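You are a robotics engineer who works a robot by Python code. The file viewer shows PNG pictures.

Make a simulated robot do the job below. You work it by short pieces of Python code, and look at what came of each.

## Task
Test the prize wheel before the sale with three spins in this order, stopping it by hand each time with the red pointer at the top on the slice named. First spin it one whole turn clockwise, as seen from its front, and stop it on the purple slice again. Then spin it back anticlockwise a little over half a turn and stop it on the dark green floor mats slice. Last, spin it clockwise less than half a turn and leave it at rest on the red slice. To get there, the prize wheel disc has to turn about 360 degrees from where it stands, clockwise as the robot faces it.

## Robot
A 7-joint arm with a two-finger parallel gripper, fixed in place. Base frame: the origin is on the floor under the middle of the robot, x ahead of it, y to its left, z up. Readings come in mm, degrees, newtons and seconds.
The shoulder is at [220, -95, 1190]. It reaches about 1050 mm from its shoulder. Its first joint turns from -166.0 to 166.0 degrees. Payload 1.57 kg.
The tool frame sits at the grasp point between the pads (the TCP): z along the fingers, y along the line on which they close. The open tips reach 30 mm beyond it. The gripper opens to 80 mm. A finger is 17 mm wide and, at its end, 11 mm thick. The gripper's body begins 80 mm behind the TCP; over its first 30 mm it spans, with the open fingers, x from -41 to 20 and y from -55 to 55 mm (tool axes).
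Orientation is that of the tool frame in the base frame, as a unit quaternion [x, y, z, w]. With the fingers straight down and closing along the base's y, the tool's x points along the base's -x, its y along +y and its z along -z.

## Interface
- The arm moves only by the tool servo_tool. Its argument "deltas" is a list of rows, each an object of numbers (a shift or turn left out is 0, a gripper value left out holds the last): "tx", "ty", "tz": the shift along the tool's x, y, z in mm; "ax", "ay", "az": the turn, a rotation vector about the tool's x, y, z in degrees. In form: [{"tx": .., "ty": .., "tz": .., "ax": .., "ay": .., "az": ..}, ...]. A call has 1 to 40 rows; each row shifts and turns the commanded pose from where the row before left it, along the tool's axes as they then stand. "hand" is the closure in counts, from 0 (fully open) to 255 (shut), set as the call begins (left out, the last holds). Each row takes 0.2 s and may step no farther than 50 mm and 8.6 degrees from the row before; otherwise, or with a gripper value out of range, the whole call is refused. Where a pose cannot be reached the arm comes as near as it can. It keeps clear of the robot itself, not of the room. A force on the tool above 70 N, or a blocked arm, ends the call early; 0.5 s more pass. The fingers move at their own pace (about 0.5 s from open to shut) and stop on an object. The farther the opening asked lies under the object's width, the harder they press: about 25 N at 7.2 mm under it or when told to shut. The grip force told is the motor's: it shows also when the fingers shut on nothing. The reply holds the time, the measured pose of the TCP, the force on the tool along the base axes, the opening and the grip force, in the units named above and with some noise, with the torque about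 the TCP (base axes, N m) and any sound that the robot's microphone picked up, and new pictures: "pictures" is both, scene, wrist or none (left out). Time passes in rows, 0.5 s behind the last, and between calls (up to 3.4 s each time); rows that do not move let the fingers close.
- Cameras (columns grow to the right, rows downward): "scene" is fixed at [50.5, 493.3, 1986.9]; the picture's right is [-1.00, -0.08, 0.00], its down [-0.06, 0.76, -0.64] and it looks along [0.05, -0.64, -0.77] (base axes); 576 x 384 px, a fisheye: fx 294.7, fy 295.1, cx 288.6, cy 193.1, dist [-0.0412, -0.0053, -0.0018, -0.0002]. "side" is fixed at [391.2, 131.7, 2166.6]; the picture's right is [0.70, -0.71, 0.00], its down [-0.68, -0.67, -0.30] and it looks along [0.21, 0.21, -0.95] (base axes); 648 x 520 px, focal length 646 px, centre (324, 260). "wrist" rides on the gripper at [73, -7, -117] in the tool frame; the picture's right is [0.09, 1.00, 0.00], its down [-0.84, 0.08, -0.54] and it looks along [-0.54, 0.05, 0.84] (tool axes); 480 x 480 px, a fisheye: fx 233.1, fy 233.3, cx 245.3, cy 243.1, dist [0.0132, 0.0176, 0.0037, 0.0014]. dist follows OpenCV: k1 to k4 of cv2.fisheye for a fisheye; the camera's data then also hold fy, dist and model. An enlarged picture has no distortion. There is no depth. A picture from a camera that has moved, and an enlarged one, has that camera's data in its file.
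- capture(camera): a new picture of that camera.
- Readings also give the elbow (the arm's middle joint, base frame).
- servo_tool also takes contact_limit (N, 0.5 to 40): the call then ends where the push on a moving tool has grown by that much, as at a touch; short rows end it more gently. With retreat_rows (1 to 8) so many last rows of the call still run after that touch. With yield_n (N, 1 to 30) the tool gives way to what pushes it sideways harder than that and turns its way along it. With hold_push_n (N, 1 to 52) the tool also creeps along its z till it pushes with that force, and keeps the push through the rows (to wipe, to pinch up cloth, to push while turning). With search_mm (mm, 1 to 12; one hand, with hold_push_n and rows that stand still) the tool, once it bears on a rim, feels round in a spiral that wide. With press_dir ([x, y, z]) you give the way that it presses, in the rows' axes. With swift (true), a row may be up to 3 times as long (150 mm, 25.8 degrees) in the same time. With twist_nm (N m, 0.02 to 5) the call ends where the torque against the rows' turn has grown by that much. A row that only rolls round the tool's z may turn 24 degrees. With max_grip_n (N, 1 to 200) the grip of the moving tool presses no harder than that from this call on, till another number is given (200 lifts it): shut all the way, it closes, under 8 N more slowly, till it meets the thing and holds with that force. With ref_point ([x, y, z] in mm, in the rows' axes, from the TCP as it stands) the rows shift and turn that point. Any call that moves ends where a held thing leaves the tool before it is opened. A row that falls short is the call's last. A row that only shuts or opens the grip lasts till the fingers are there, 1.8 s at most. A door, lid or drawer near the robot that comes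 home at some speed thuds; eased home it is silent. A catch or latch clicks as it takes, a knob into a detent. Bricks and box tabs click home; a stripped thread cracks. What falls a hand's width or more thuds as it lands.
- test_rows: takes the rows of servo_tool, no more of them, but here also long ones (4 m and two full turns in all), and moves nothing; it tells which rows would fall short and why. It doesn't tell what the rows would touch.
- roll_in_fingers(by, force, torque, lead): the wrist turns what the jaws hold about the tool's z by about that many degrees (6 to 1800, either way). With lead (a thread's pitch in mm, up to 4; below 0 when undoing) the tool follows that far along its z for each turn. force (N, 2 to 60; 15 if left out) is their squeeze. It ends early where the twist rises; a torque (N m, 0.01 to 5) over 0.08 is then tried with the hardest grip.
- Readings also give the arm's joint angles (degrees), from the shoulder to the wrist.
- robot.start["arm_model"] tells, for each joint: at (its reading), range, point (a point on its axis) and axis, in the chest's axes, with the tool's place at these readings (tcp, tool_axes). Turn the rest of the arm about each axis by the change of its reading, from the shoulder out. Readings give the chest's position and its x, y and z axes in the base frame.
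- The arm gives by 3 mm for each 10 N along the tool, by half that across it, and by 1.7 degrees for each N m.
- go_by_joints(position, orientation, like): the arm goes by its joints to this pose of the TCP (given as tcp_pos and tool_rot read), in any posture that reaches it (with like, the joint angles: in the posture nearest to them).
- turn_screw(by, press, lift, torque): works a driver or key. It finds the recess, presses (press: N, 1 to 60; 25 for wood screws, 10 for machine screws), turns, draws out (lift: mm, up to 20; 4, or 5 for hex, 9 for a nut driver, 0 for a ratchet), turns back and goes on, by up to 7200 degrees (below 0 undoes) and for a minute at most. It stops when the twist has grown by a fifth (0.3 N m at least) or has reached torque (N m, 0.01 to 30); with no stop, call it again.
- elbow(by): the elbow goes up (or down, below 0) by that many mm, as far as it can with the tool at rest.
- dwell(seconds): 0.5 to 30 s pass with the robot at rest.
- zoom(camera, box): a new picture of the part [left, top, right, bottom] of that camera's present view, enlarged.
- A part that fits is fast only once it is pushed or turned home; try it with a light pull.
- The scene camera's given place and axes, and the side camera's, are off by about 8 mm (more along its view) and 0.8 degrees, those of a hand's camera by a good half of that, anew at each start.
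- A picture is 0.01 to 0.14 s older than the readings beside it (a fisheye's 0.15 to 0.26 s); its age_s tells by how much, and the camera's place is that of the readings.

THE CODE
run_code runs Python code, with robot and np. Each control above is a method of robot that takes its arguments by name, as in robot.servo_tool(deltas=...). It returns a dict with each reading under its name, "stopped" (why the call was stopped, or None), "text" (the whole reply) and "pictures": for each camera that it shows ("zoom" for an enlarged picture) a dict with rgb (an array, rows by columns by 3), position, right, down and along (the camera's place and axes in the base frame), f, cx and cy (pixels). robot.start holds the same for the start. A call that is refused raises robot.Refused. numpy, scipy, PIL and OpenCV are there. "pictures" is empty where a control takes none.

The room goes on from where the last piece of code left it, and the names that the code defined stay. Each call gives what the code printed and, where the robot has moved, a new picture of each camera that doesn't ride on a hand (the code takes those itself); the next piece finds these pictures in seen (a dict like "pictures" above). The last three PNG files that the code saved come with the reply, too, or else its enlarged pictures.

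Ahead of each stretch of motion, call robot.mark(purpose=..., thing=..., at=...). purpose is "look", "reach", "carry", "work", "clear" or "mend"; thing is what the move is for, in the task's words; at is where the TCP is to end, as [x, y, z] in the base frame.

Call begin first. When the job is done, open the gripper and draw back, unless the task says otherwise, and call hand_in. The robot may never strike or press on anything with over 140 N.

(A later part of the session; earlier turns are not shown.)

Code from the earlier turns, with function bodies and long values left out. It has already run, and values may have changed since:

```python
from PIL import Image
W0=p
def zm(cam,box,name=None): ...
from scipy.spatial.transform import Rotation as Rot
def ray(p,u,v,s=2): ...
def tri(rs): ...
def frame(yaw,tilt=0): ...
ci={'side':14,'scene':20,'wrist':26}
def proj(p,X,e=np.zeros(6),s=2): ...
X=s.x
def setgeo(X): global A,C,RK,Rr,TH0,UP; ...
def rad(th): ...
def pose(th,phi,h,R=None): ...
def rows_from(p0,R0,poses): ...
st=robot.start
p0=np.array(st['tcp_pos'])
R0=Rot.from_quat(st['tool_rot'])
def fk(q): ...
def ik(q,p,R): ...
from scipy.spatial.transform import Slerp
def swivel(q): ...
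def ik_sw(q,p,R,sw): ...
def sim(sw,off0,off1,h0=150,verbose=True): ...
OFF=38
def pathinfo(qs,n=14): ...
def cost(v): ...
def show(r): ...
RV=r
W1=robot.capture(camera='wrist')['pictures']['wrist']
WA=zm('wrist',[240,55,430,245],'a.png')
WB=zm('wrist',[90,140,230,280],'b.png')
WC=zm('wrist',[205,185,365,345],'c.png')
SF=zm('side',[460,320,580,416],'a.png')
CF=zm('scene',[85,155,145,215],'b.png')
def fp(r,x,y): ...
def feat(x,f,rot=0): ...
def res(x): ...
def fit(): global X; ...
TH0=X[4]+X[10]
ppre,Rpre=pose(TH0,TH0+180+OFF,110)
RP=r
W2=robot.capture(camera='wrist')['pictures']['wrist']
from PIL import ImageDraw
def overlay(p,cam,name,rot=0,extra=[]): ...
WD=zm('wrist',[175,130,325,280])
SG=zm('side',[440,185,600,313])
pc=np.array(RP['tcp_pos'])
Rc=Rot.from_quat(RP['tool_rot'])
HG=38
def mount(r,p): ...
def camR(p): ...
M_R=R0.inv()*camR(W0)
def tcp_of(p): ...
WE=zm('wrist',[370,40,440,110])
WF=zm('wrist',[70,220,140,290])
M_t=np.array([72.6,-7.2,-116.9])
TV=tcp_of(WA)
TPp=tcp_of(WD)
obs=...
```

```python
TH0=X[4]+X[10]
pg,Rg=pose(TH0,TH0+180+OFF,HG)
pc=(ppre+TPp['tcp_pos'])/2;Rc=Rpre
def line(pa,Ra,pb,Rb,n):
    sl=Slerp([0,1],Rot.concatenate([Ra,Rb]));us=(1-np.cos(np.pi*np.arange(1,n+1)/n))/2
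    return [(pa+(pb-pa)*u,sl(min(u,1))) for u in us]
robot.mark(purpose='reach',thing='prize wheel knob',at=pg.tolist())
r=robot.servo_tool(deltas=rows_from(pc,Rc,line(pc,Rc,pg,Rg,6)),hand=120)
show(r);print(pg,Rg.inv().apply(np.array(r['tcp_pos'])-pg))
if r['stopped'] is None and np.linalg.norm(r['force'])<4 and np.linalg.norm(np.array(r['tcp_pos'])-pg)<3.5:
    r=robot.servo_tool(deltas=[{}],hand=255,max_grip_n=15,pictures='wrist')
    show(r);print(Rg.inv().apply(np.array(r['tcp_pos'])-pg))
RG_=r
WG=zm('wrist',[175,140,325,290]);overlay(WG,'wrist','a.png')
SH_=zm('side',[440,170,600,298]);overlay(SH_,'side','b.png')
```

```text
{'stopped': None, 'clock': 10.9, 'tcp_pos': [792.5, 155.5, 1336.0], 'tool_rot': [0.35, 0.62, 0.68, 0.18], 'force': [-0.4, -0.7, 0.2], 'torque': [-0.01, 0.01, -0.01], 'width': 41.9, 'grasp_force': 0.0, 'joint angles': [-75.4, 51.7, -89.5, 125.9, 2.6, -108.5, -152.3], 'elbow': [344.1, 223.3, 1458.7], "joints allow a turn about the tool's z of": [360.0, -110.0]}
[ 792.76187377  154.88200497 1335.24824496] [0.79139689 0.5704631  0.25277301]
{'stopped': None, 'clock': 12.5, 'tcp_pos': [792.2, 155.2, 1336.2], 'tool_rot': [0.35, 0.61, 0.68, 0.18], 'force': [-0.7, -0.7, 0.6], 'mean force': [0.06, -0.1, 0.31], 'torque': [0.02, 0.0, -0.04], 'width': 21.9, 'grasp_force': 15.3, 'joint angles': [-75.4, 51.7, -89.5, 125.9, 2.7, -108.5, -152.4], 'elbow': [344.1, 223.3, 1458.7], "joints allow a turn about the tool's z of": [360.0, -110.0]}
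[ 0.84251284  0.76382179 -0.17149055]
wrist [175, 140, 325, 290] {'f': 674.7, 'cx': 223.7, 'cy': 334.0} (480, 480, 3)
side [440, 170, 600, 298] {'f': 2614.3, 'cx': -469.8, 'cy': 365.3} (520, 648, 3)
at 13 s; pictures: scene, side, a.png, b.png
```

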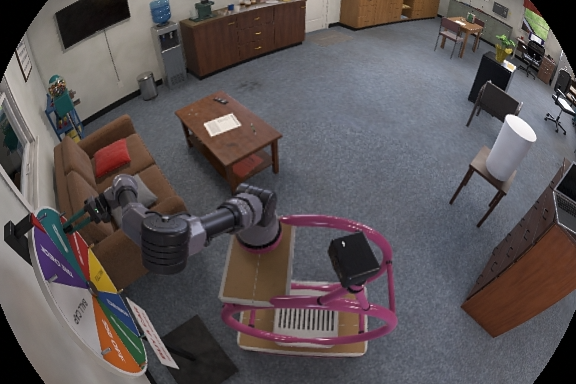

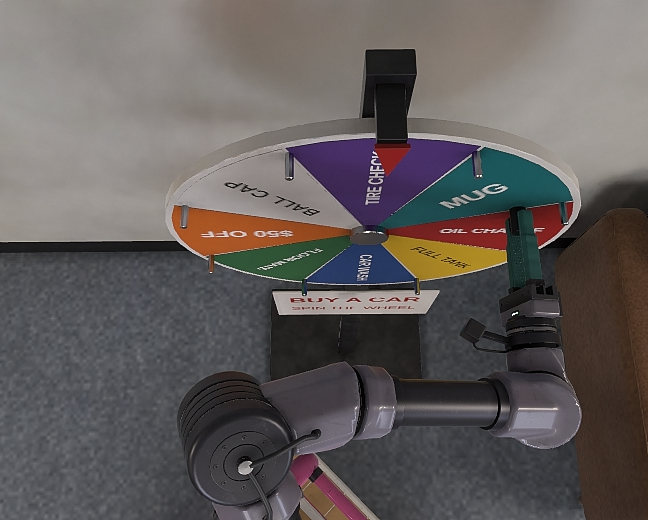

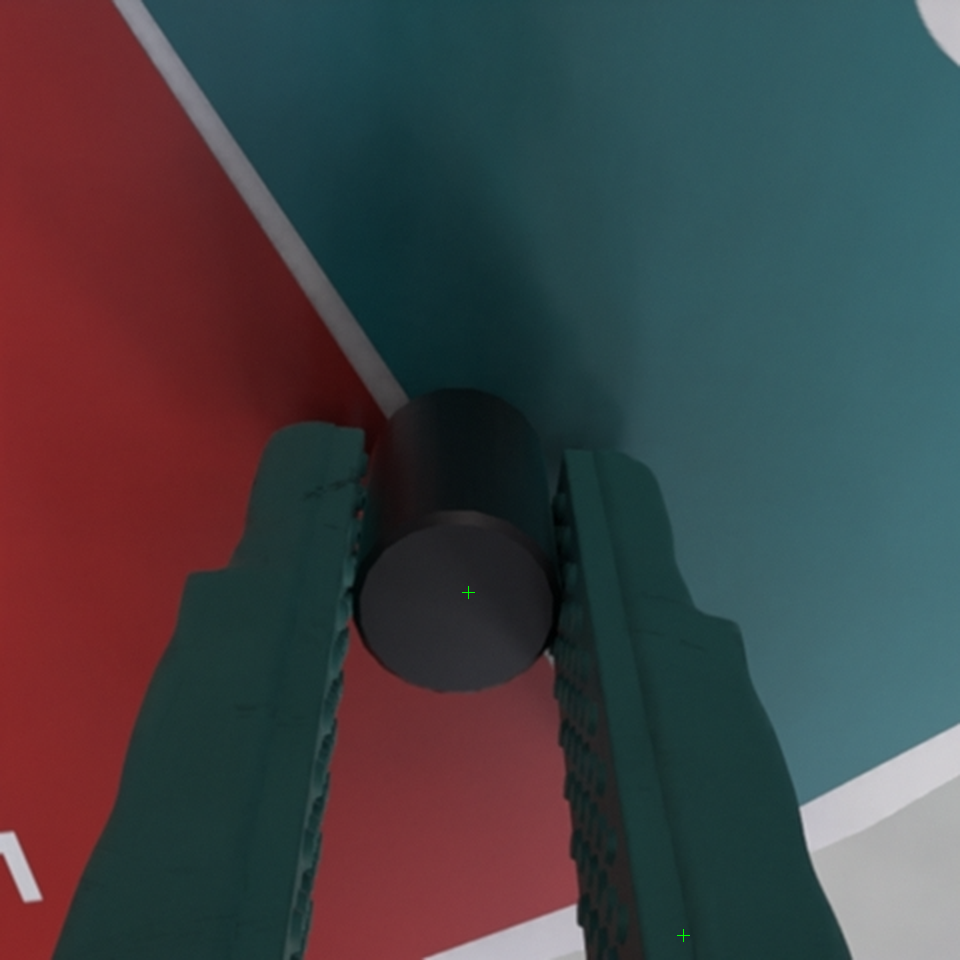

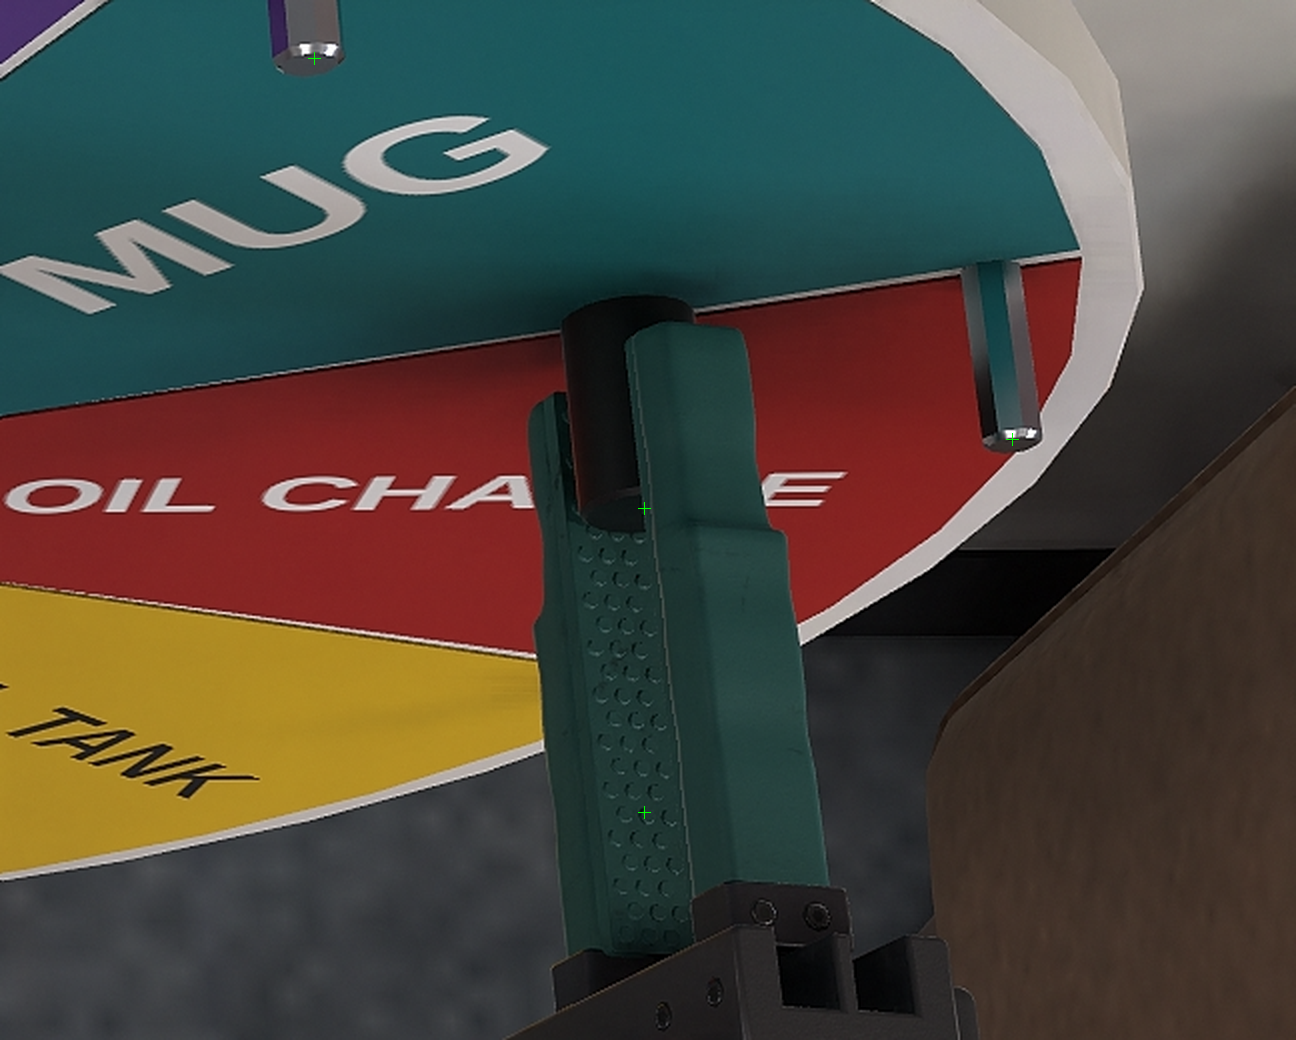

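```python
cur=dict(d=0.0,phi=TH0+180+OFF,p=pg,R=Rg)
def spin_plan(d1,n,ramp):
    w=np.ones(n);w[:len(ramp)]=ramp;w[-len(ramp):]=ramp[::-1]
    steps=(d1-cur['d'])*w/w.sum();d=cur['d'];phi=cur['phi'];ps=[]
    for i,s_ in enumerate(steps):
        d+=s_;phi+=np.clip(s_,-8.55,8.55)
        ps.append(pose(TH0+d,phi,HG,RK+(1.0*(s_/9.5)**2 if i<n-1 else 0)))
    return ps,d,phi
def spin(d1,n,ramp):
    ps,d,phi=spin_plan(d1,n,ramp)
    rows=rows_from(cur['p'],cur['R'],ps)
    t=robot.test_rows(deltas=rows)['text'];print(t)
    assert t.startswith('every row')
    robot.mark(purpose='work',thing='prize wheel',at=ps[-1][0].tolist())
    r=robot.servo_tool(deltas=rows,pictures='wrist')
    cur.update(d=d,phi=phi,p=ps[-1][0],R=ps[-1][1])
    show(r);print('err',cur['R'].inv().apply(np.array(r['tcp_pos'])-cur['p']),'off',phi-TH0-d-180)
    return r
r1=spin(360,40,[0.3,0.65,0.9])
overlay(zm('wrist',[175,140,325,290]),'wrist','a.png',cur['d'])
overlay(zm('side',[150,30,600,330]),'side','b.png',cur['d'])
```

```text
every row is in reach
{'stopped': None, 'clock': 21.0, 'tcp_pos': [791.9, 154.8, 1336.0], 'tool_rot': [0.16, 0.69, 0.6, 0.38], 'force': [2.5, -0.9, 1.9], 'torque': [-0.04, 0.18, -0.05], 'width': 21.6, 'grasp_force': 15.2, 'joint angles': [-14.9, 13.4, -2.6, 126.1, -21.8, -67.1, 114.1], 'elbow': [355.3, -62.3, 1605.5], "joints allow a turn about the tool's z of": [60.0, -360.0]}
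err [ 0.27084477  0.89275398 -0.66657354] off 3.943236074270203
wrist [175, 140, 325, 290] {'f': 674.7, 'cx': 223.7, 'cy': 334.0} (480, 480, 3)
side [150, 30, 600, 330] {'f': 929.5, 'cx': 250.6, 'cy': 374.4} (520, 648, 3)
at 21 s; pictures: scene, side, a.png, b.png
```

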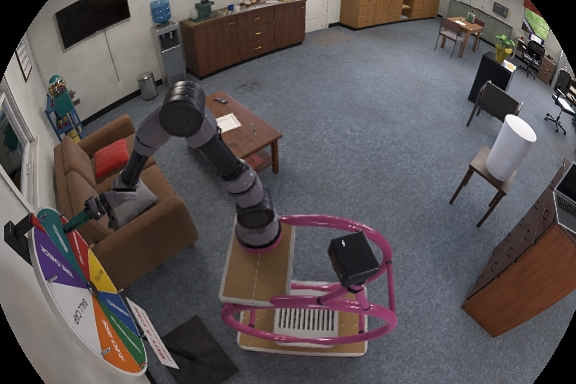

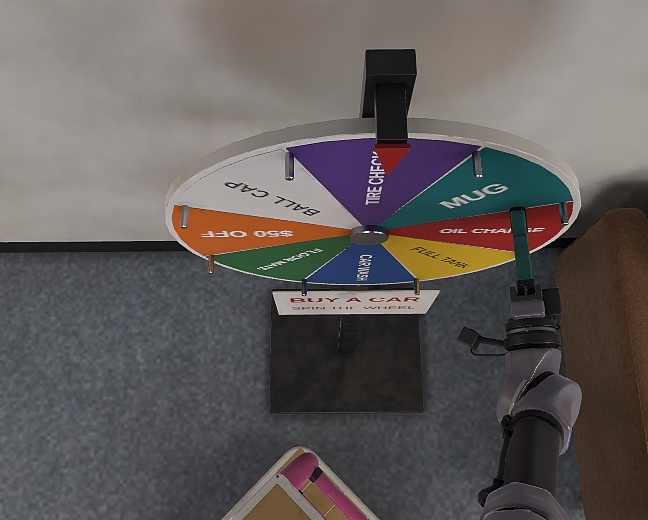

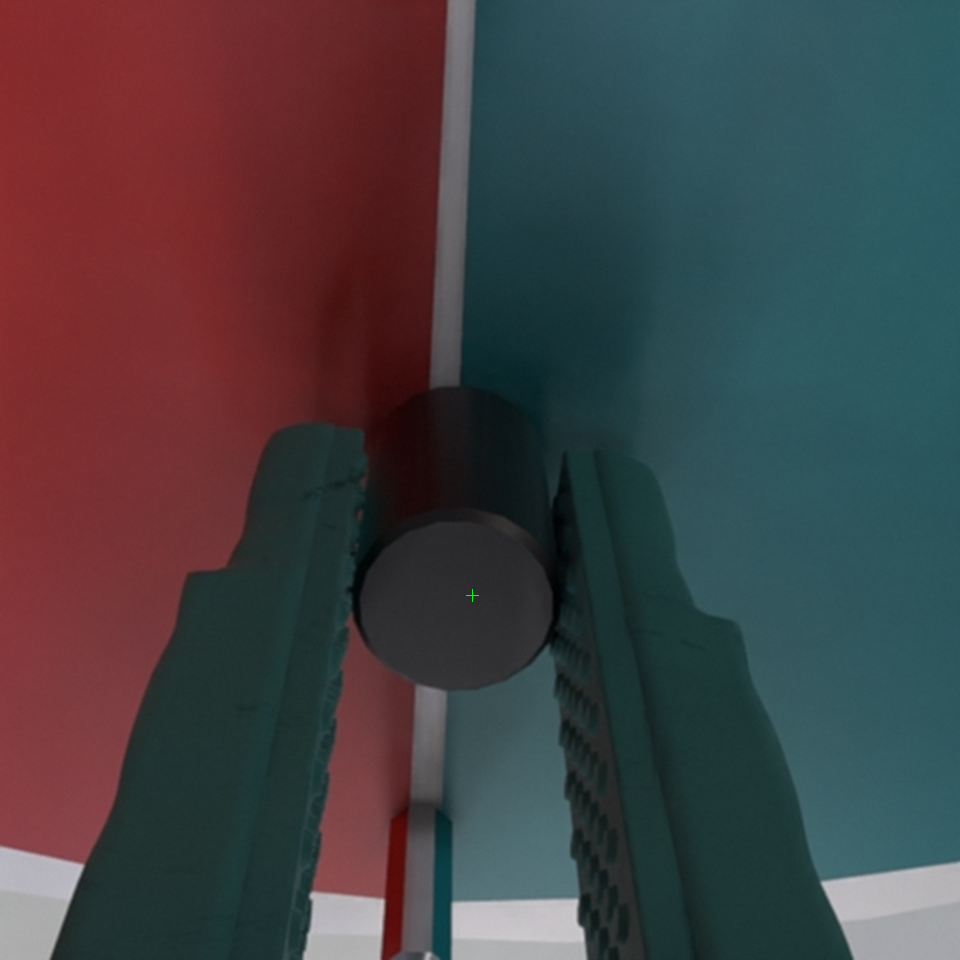

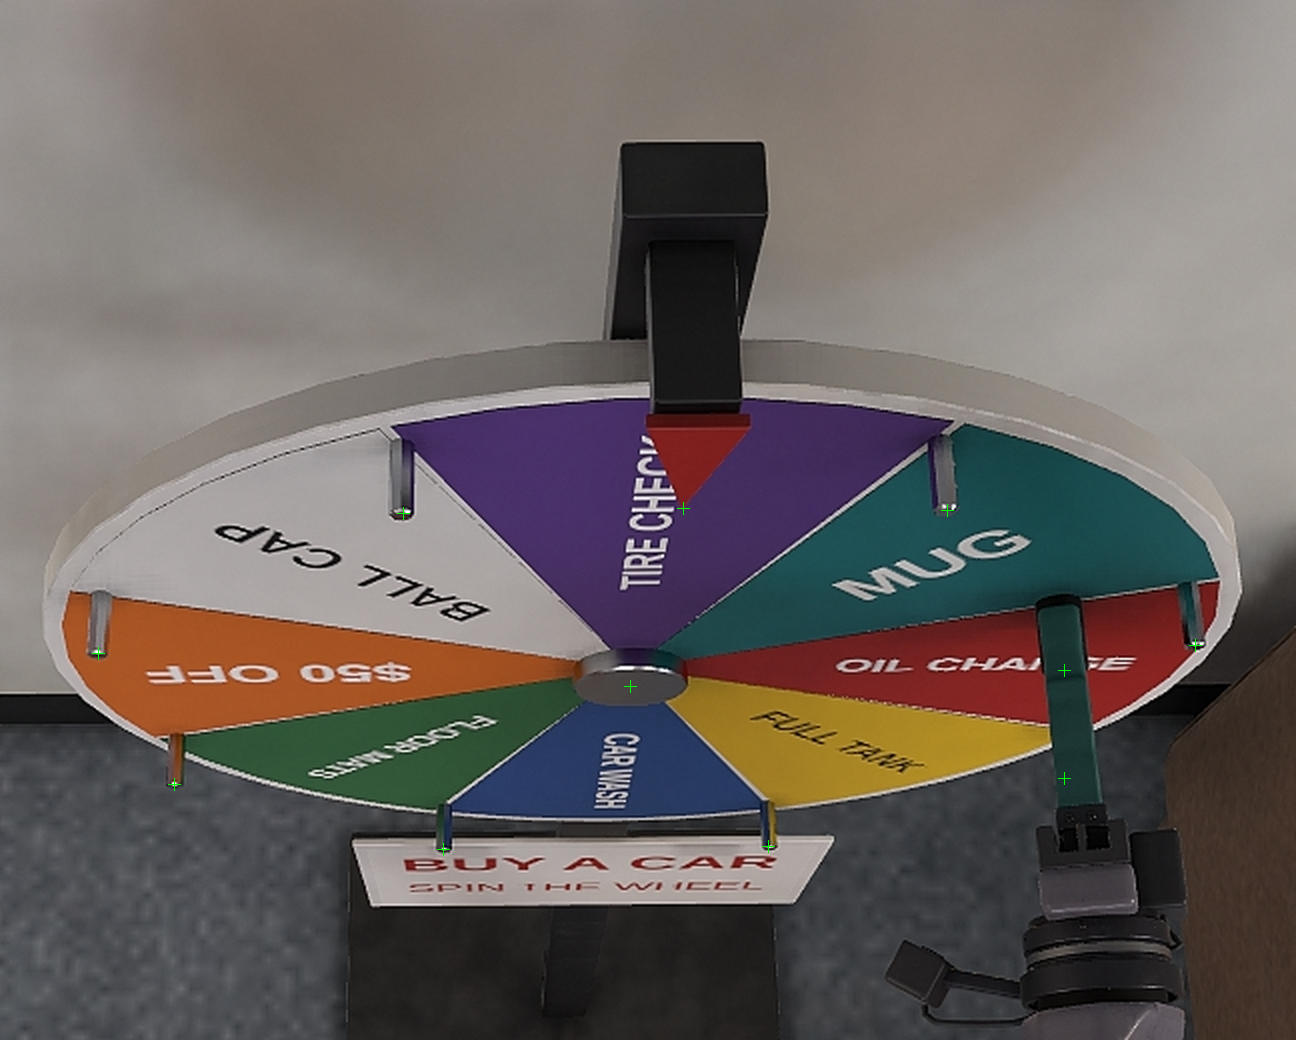

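```python
show(robot.dwell(seconds=1.5))
r2=spin(135,31,[0.2,0.5,0.8])
overlay(zm('wrist',[175,140,325,290]),'wrist','a.png',cur['d'])
overlay(zm('side',[150,30,600,330]),'side','b.png',cur['d'])
```

```text
{'stopped': None, 'clock': 22.5, 'tcp_pos': [791.9, 155.5, 1334.6], 'tool_rot': [0.16, 0.69, 0.6, 0.38], 'force': [2.7, -0.2, 1.1], 'mean force': [2.99, -1.19, 1.31], 'torque': [0.31, -0.23, 0.0], 'width': 21.6, 'grasp_force': 15.5, 'joint angles': [-14.9, 13.5, -2.6, 126.1, -21.5, -67.2, 114.2], 'elbow': [355.3, -62.3, 1605.5]}
every row is in reach
{'stopped': None, 'clock': 29.1, 'tcp_pos': [594.4, 352.5, 1047.3], 'tool_rot': [0.7, 0.12, 0.58, -0.41], 'force': [-0.1, 0.2, -1.4], 'torque': [0.09, -0.1, 0.36], 'width': 21.6, 'grasp_force': 14.9, 'joint angles': [-50.9, 50.4, 2.6, 135.9, 48.0, -119.1, -115.4], 'elbow': [445.2, 184.0, 1435.2], "joints allow a turn about the tool's z of": [360.0, -130.0]}
err [-1.17824615 -0.96839102 -0.09505957] off 3.9432360742700325
wrist [175, 140, 325, 290] {'f': 674.7, 'cx': 223.7, 'cy': 334.0} (480, 480, 3)
side [150, 30, 600, 330] {'f': 929.5, 'cx': 250.6, 'cy': 374.4} (520, 648, 3)
at 29 s; pictures: scene, side, a.png, b.png
```

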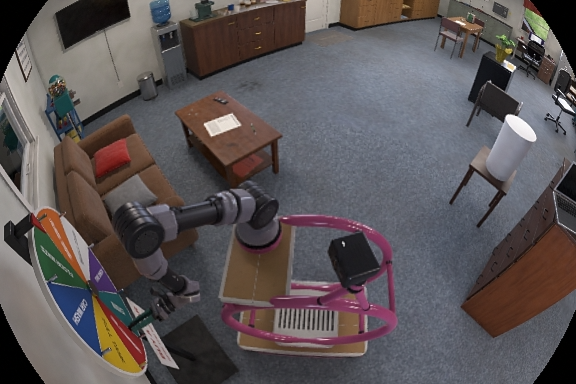

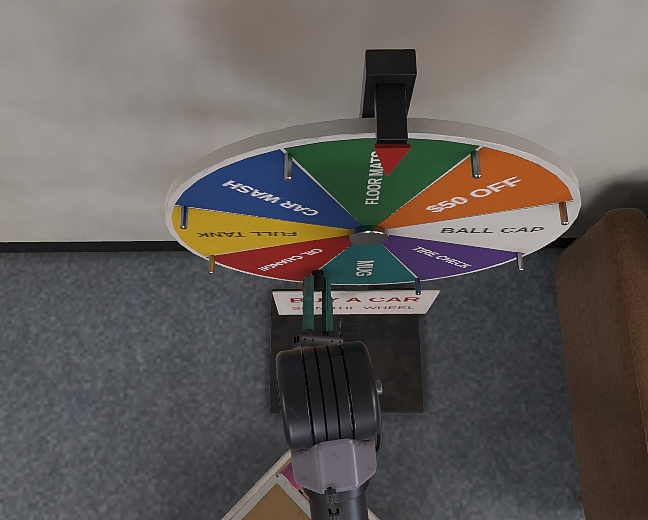

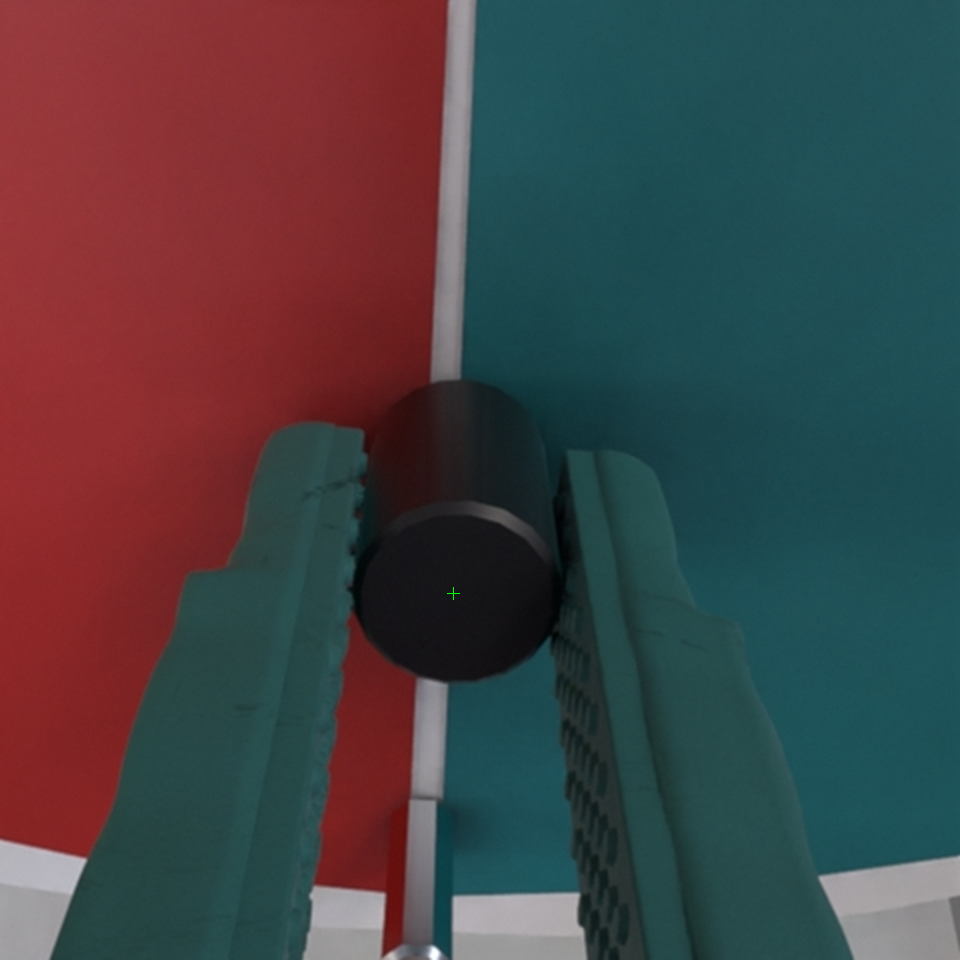

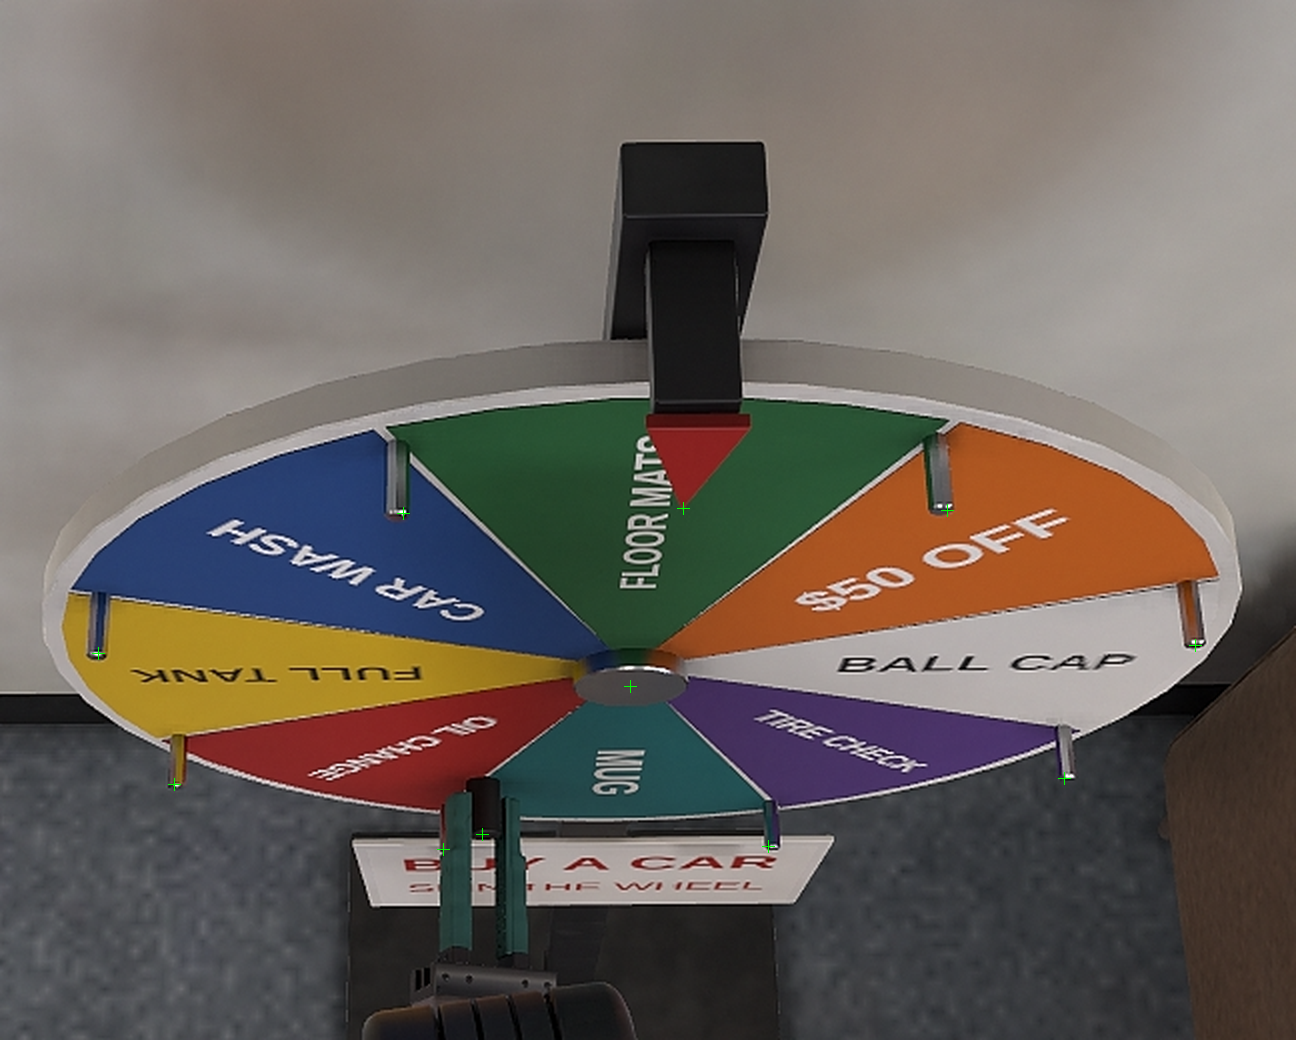

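```python
show(robot.dwell(seconds=1.5))
r3=spin(270.3,20,[0.2,0.5,0.8])
overlay(zm('side',[150,30,600,330]),'side','b.png',270)
```

```text
{'stopped': None, 'clock': 30.6, 'tcp_pos': [594.8, 352.2, 1047.1], 'tool_rot': [0.7, 0.12, 0.58, -0.41], 'force': [-1.4, -1.0, -0.6], 'mean force': [-0.72, -0.13, -1.14], 'torque': [-0.05, 0.09, -0.06], 'width': 21.6, 'grasp_force': 15.6, 'joint angles': [-50.9, 50.5, 2.6, 135.9, 48.0, -119.1, -115.2], 'elbow': [444.4, 186.5, 1434.4]}
every row is in reach
{'stopped': None, 'clock': 34.9, 'tcp_pos': [589.0, 357.9, 1449.9], 'tool_rot': [-0.38, 0.6, 0.16, 0.69], 'force': [0.2, 2.3, 2.0], 'torque': [0.11, -0.13, -0.19], 'width': 21.6, 'grasp_force': 15.0, 'joint angles': [-29.1, -3.8, 24.3, 126.4, 25.2, -39.3, -20.1], 'elbow': [216.0, -75.6, 1627.1], "joints allow a turn about the tool's z of": [190.0, -230.0]}
err [-2.55150112  3.26383139 -0.08330602] off 3.9432360742696915
side [150, 30, 600, 330] {'f': 929.5, 'cx': 250.6, 'cy': 374.4} (520, 648, 3)
at 35 s; pictures: scene, side, b.png
```

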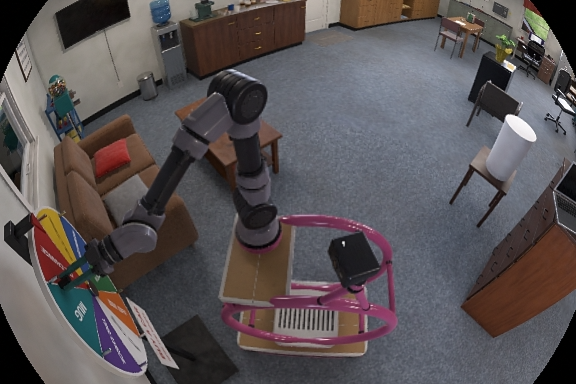

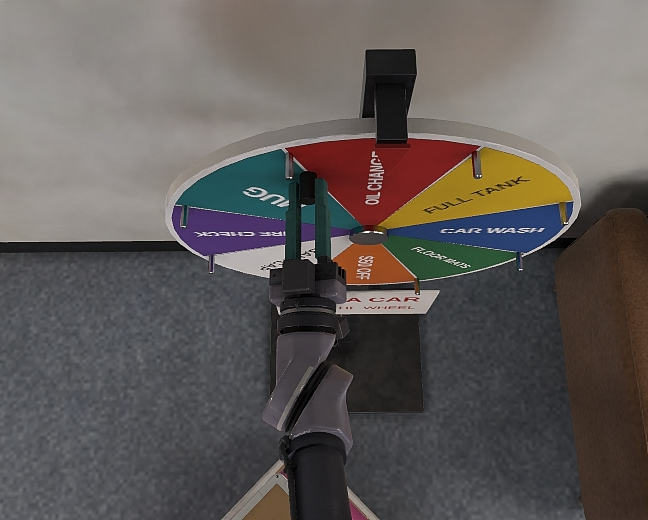

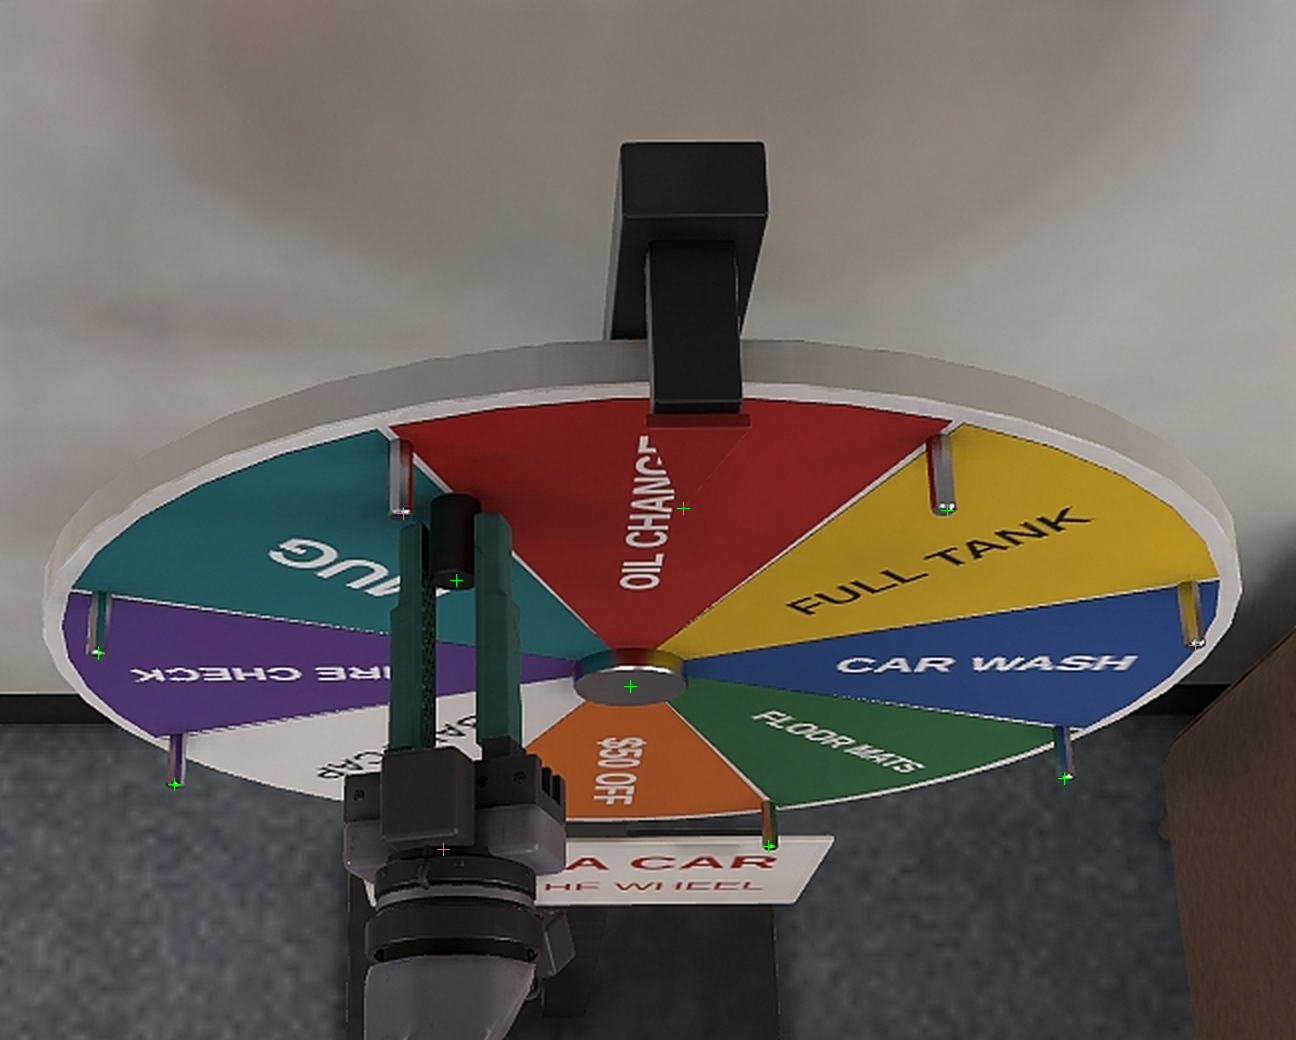

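```python
show(robot.dwell(seconds=1.0))
pb=cur['p']-140*A
rows=[{},{},{},{}]+rows_from(cur['p'],cur['R'],line(cur['p'],cur['R'],pb,cur['R'],7))
t=robot.test_rows(deltas=rows)['text'];print(t);assert t.startswith('every row')
robot.mark(purpose='clear',thing='prize wheel',at=pb.tolist())
r=robot.servo_tool(deltas=rows,hand=0);show(r)
F1=zm('side',[150,30,600,330])
show(robot.dwell(seconds=2.0))
F2=zm('side',[150,30,600,330])
overlay(F1,'side','a.png',270);overlay(F2,'side','b.png',270)
Image.fromarray(robot.capture(camera='wrist')['pictures']['wrist']['rgb']).save('c.png')
```

```text
{'stopped': None, 'clock': 35.9, 'tcp_pos': [589.1, 357.5, 1450.1], 'tool_rot': [-0.37, 0.6, 0.16, 0.69], 'force': [0.1, 2.9, 3.3], 'mean force': [0.63, 2.77, 2.83], 'torque': [0.08, -0.18, -0.38], 'width': 21.6, 'grasp_force': 15.8, 'joint angles': [-29.1, -3.8, 24.2, 126.4, 25.0, -39.3, -19.9], 'elbow': [216.0, -75.6, 1627.1]}
every row is in reach
{'stopped': None, 'clock': 39.4, 'tcp_pos': [491.7, 257.6, 1451.1], 'tool_rot': [-0.37, 0.6, 0.16, 0.69], 'force': [0.4, 0.0, 0.0], 'torque': [-0.02, 0.0, -0.01], 'width': 80.0, 'grasp_force': 0.0, 'joint angles': [-32.4, -24.9, 19.6, 142.5, 19.5, -33.2, -12.2], 'elbow': [88.9, -162.3, 1599.3], "joints allow a turn about the tool's z of": [230.0, -190.0]}
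side [150, 30, 600, 330] {'f': 929.5, 'cx': 250.6, 'cy': 374.4} (520, 648, 3)
{'stopped': None, 'clock': 41.4, 'tcp_pos': [491.4, 257.8, 1451.5], 'tool_rot': [-0.38, 0.6, 0.16, 0.69], 'force': [-0.5, 0.5, 0.3], 'mean force': [0.14, 0.12, -0.13], 'torque': [0.05, -0.02, -0.01], 'width': 80.0, 'grasp_force': 0.0, 'joint angles': [-32.4, -24.9, 19.7, 142.5, 19.5, -33.0, -12.3], 'elbow': [88.0, -162.2, 1600.2]}
side [150, 30, 600, 330] {'f': 929.5, 'cx': 250.6, 'cy': 374.4} (520, 648, 3)
at 41 s; pictures: scene, side, a.png, b.png, c.png
```

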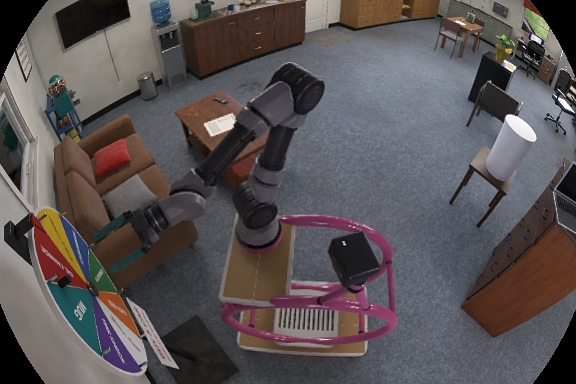

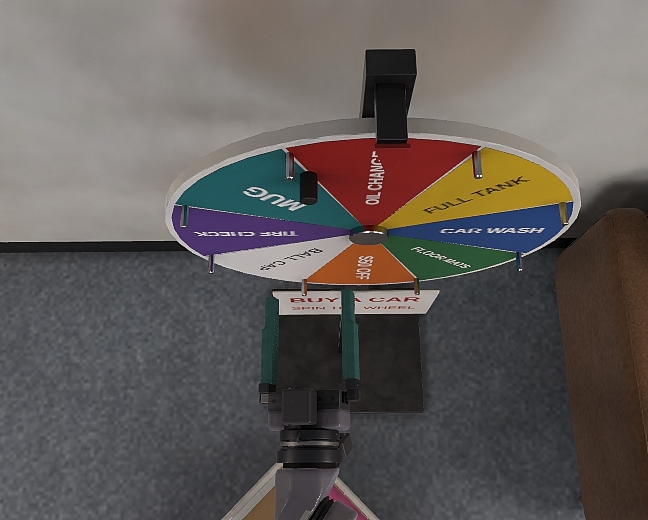

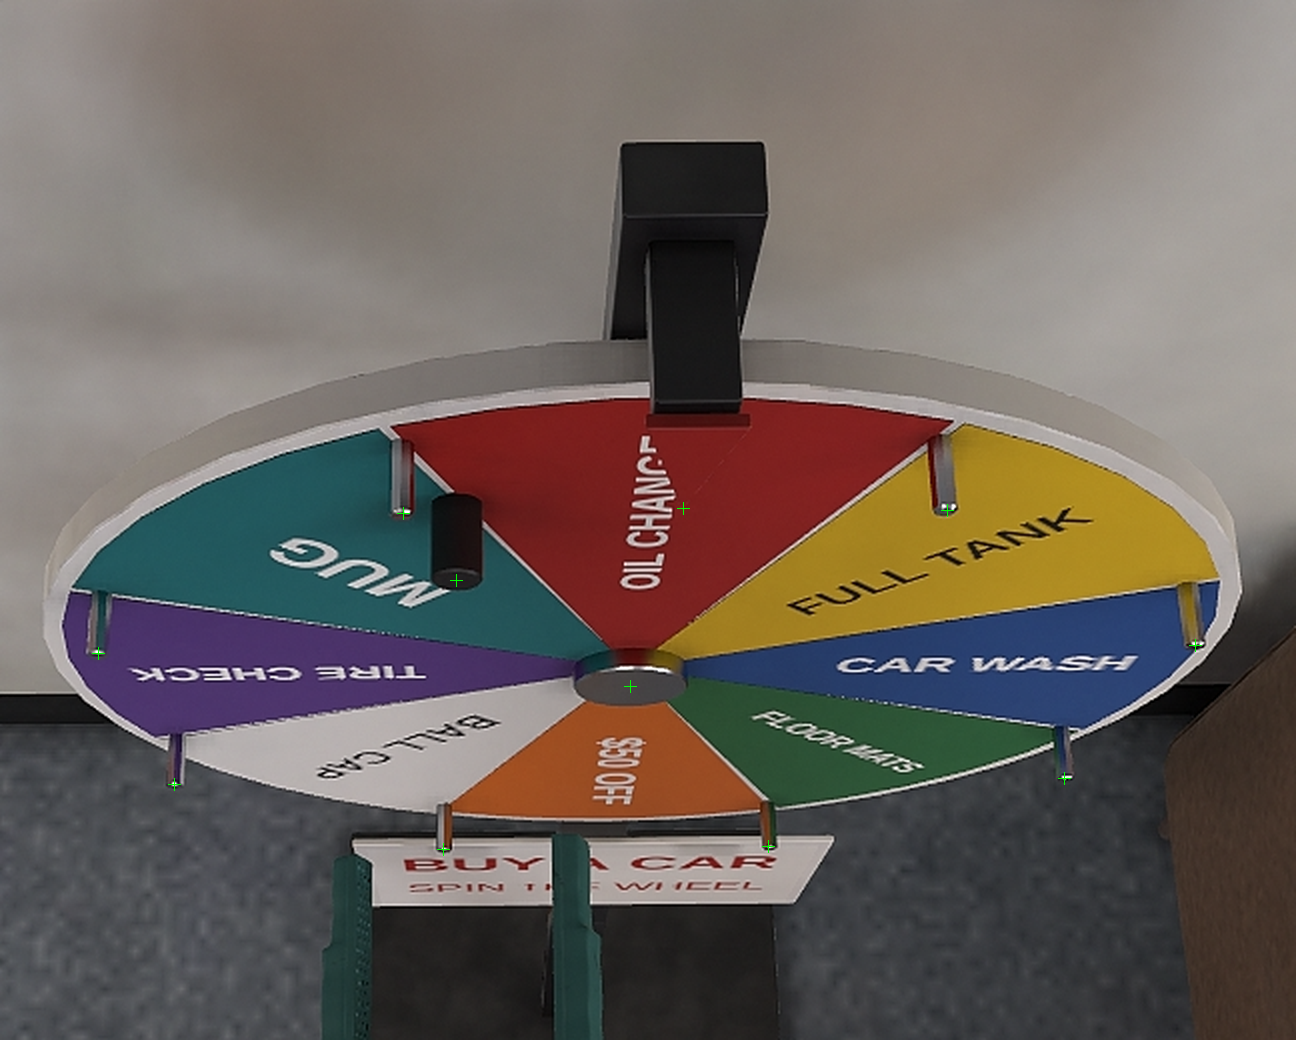

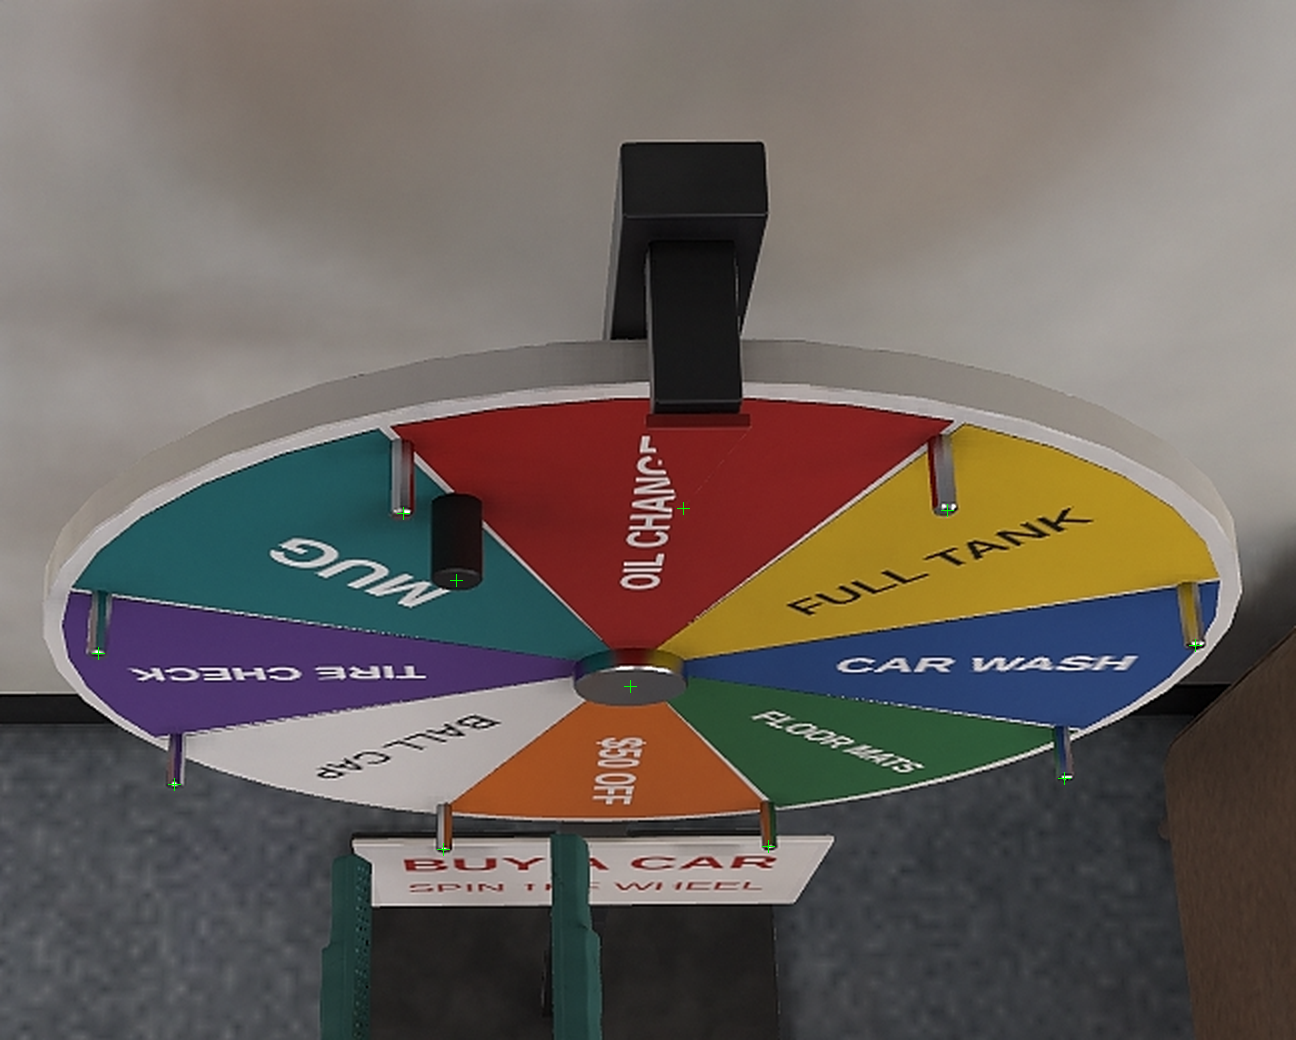

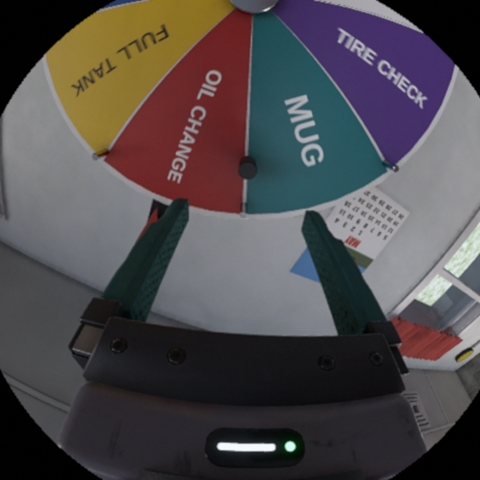

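Request:
hand_in()

```text
Handed in.
```

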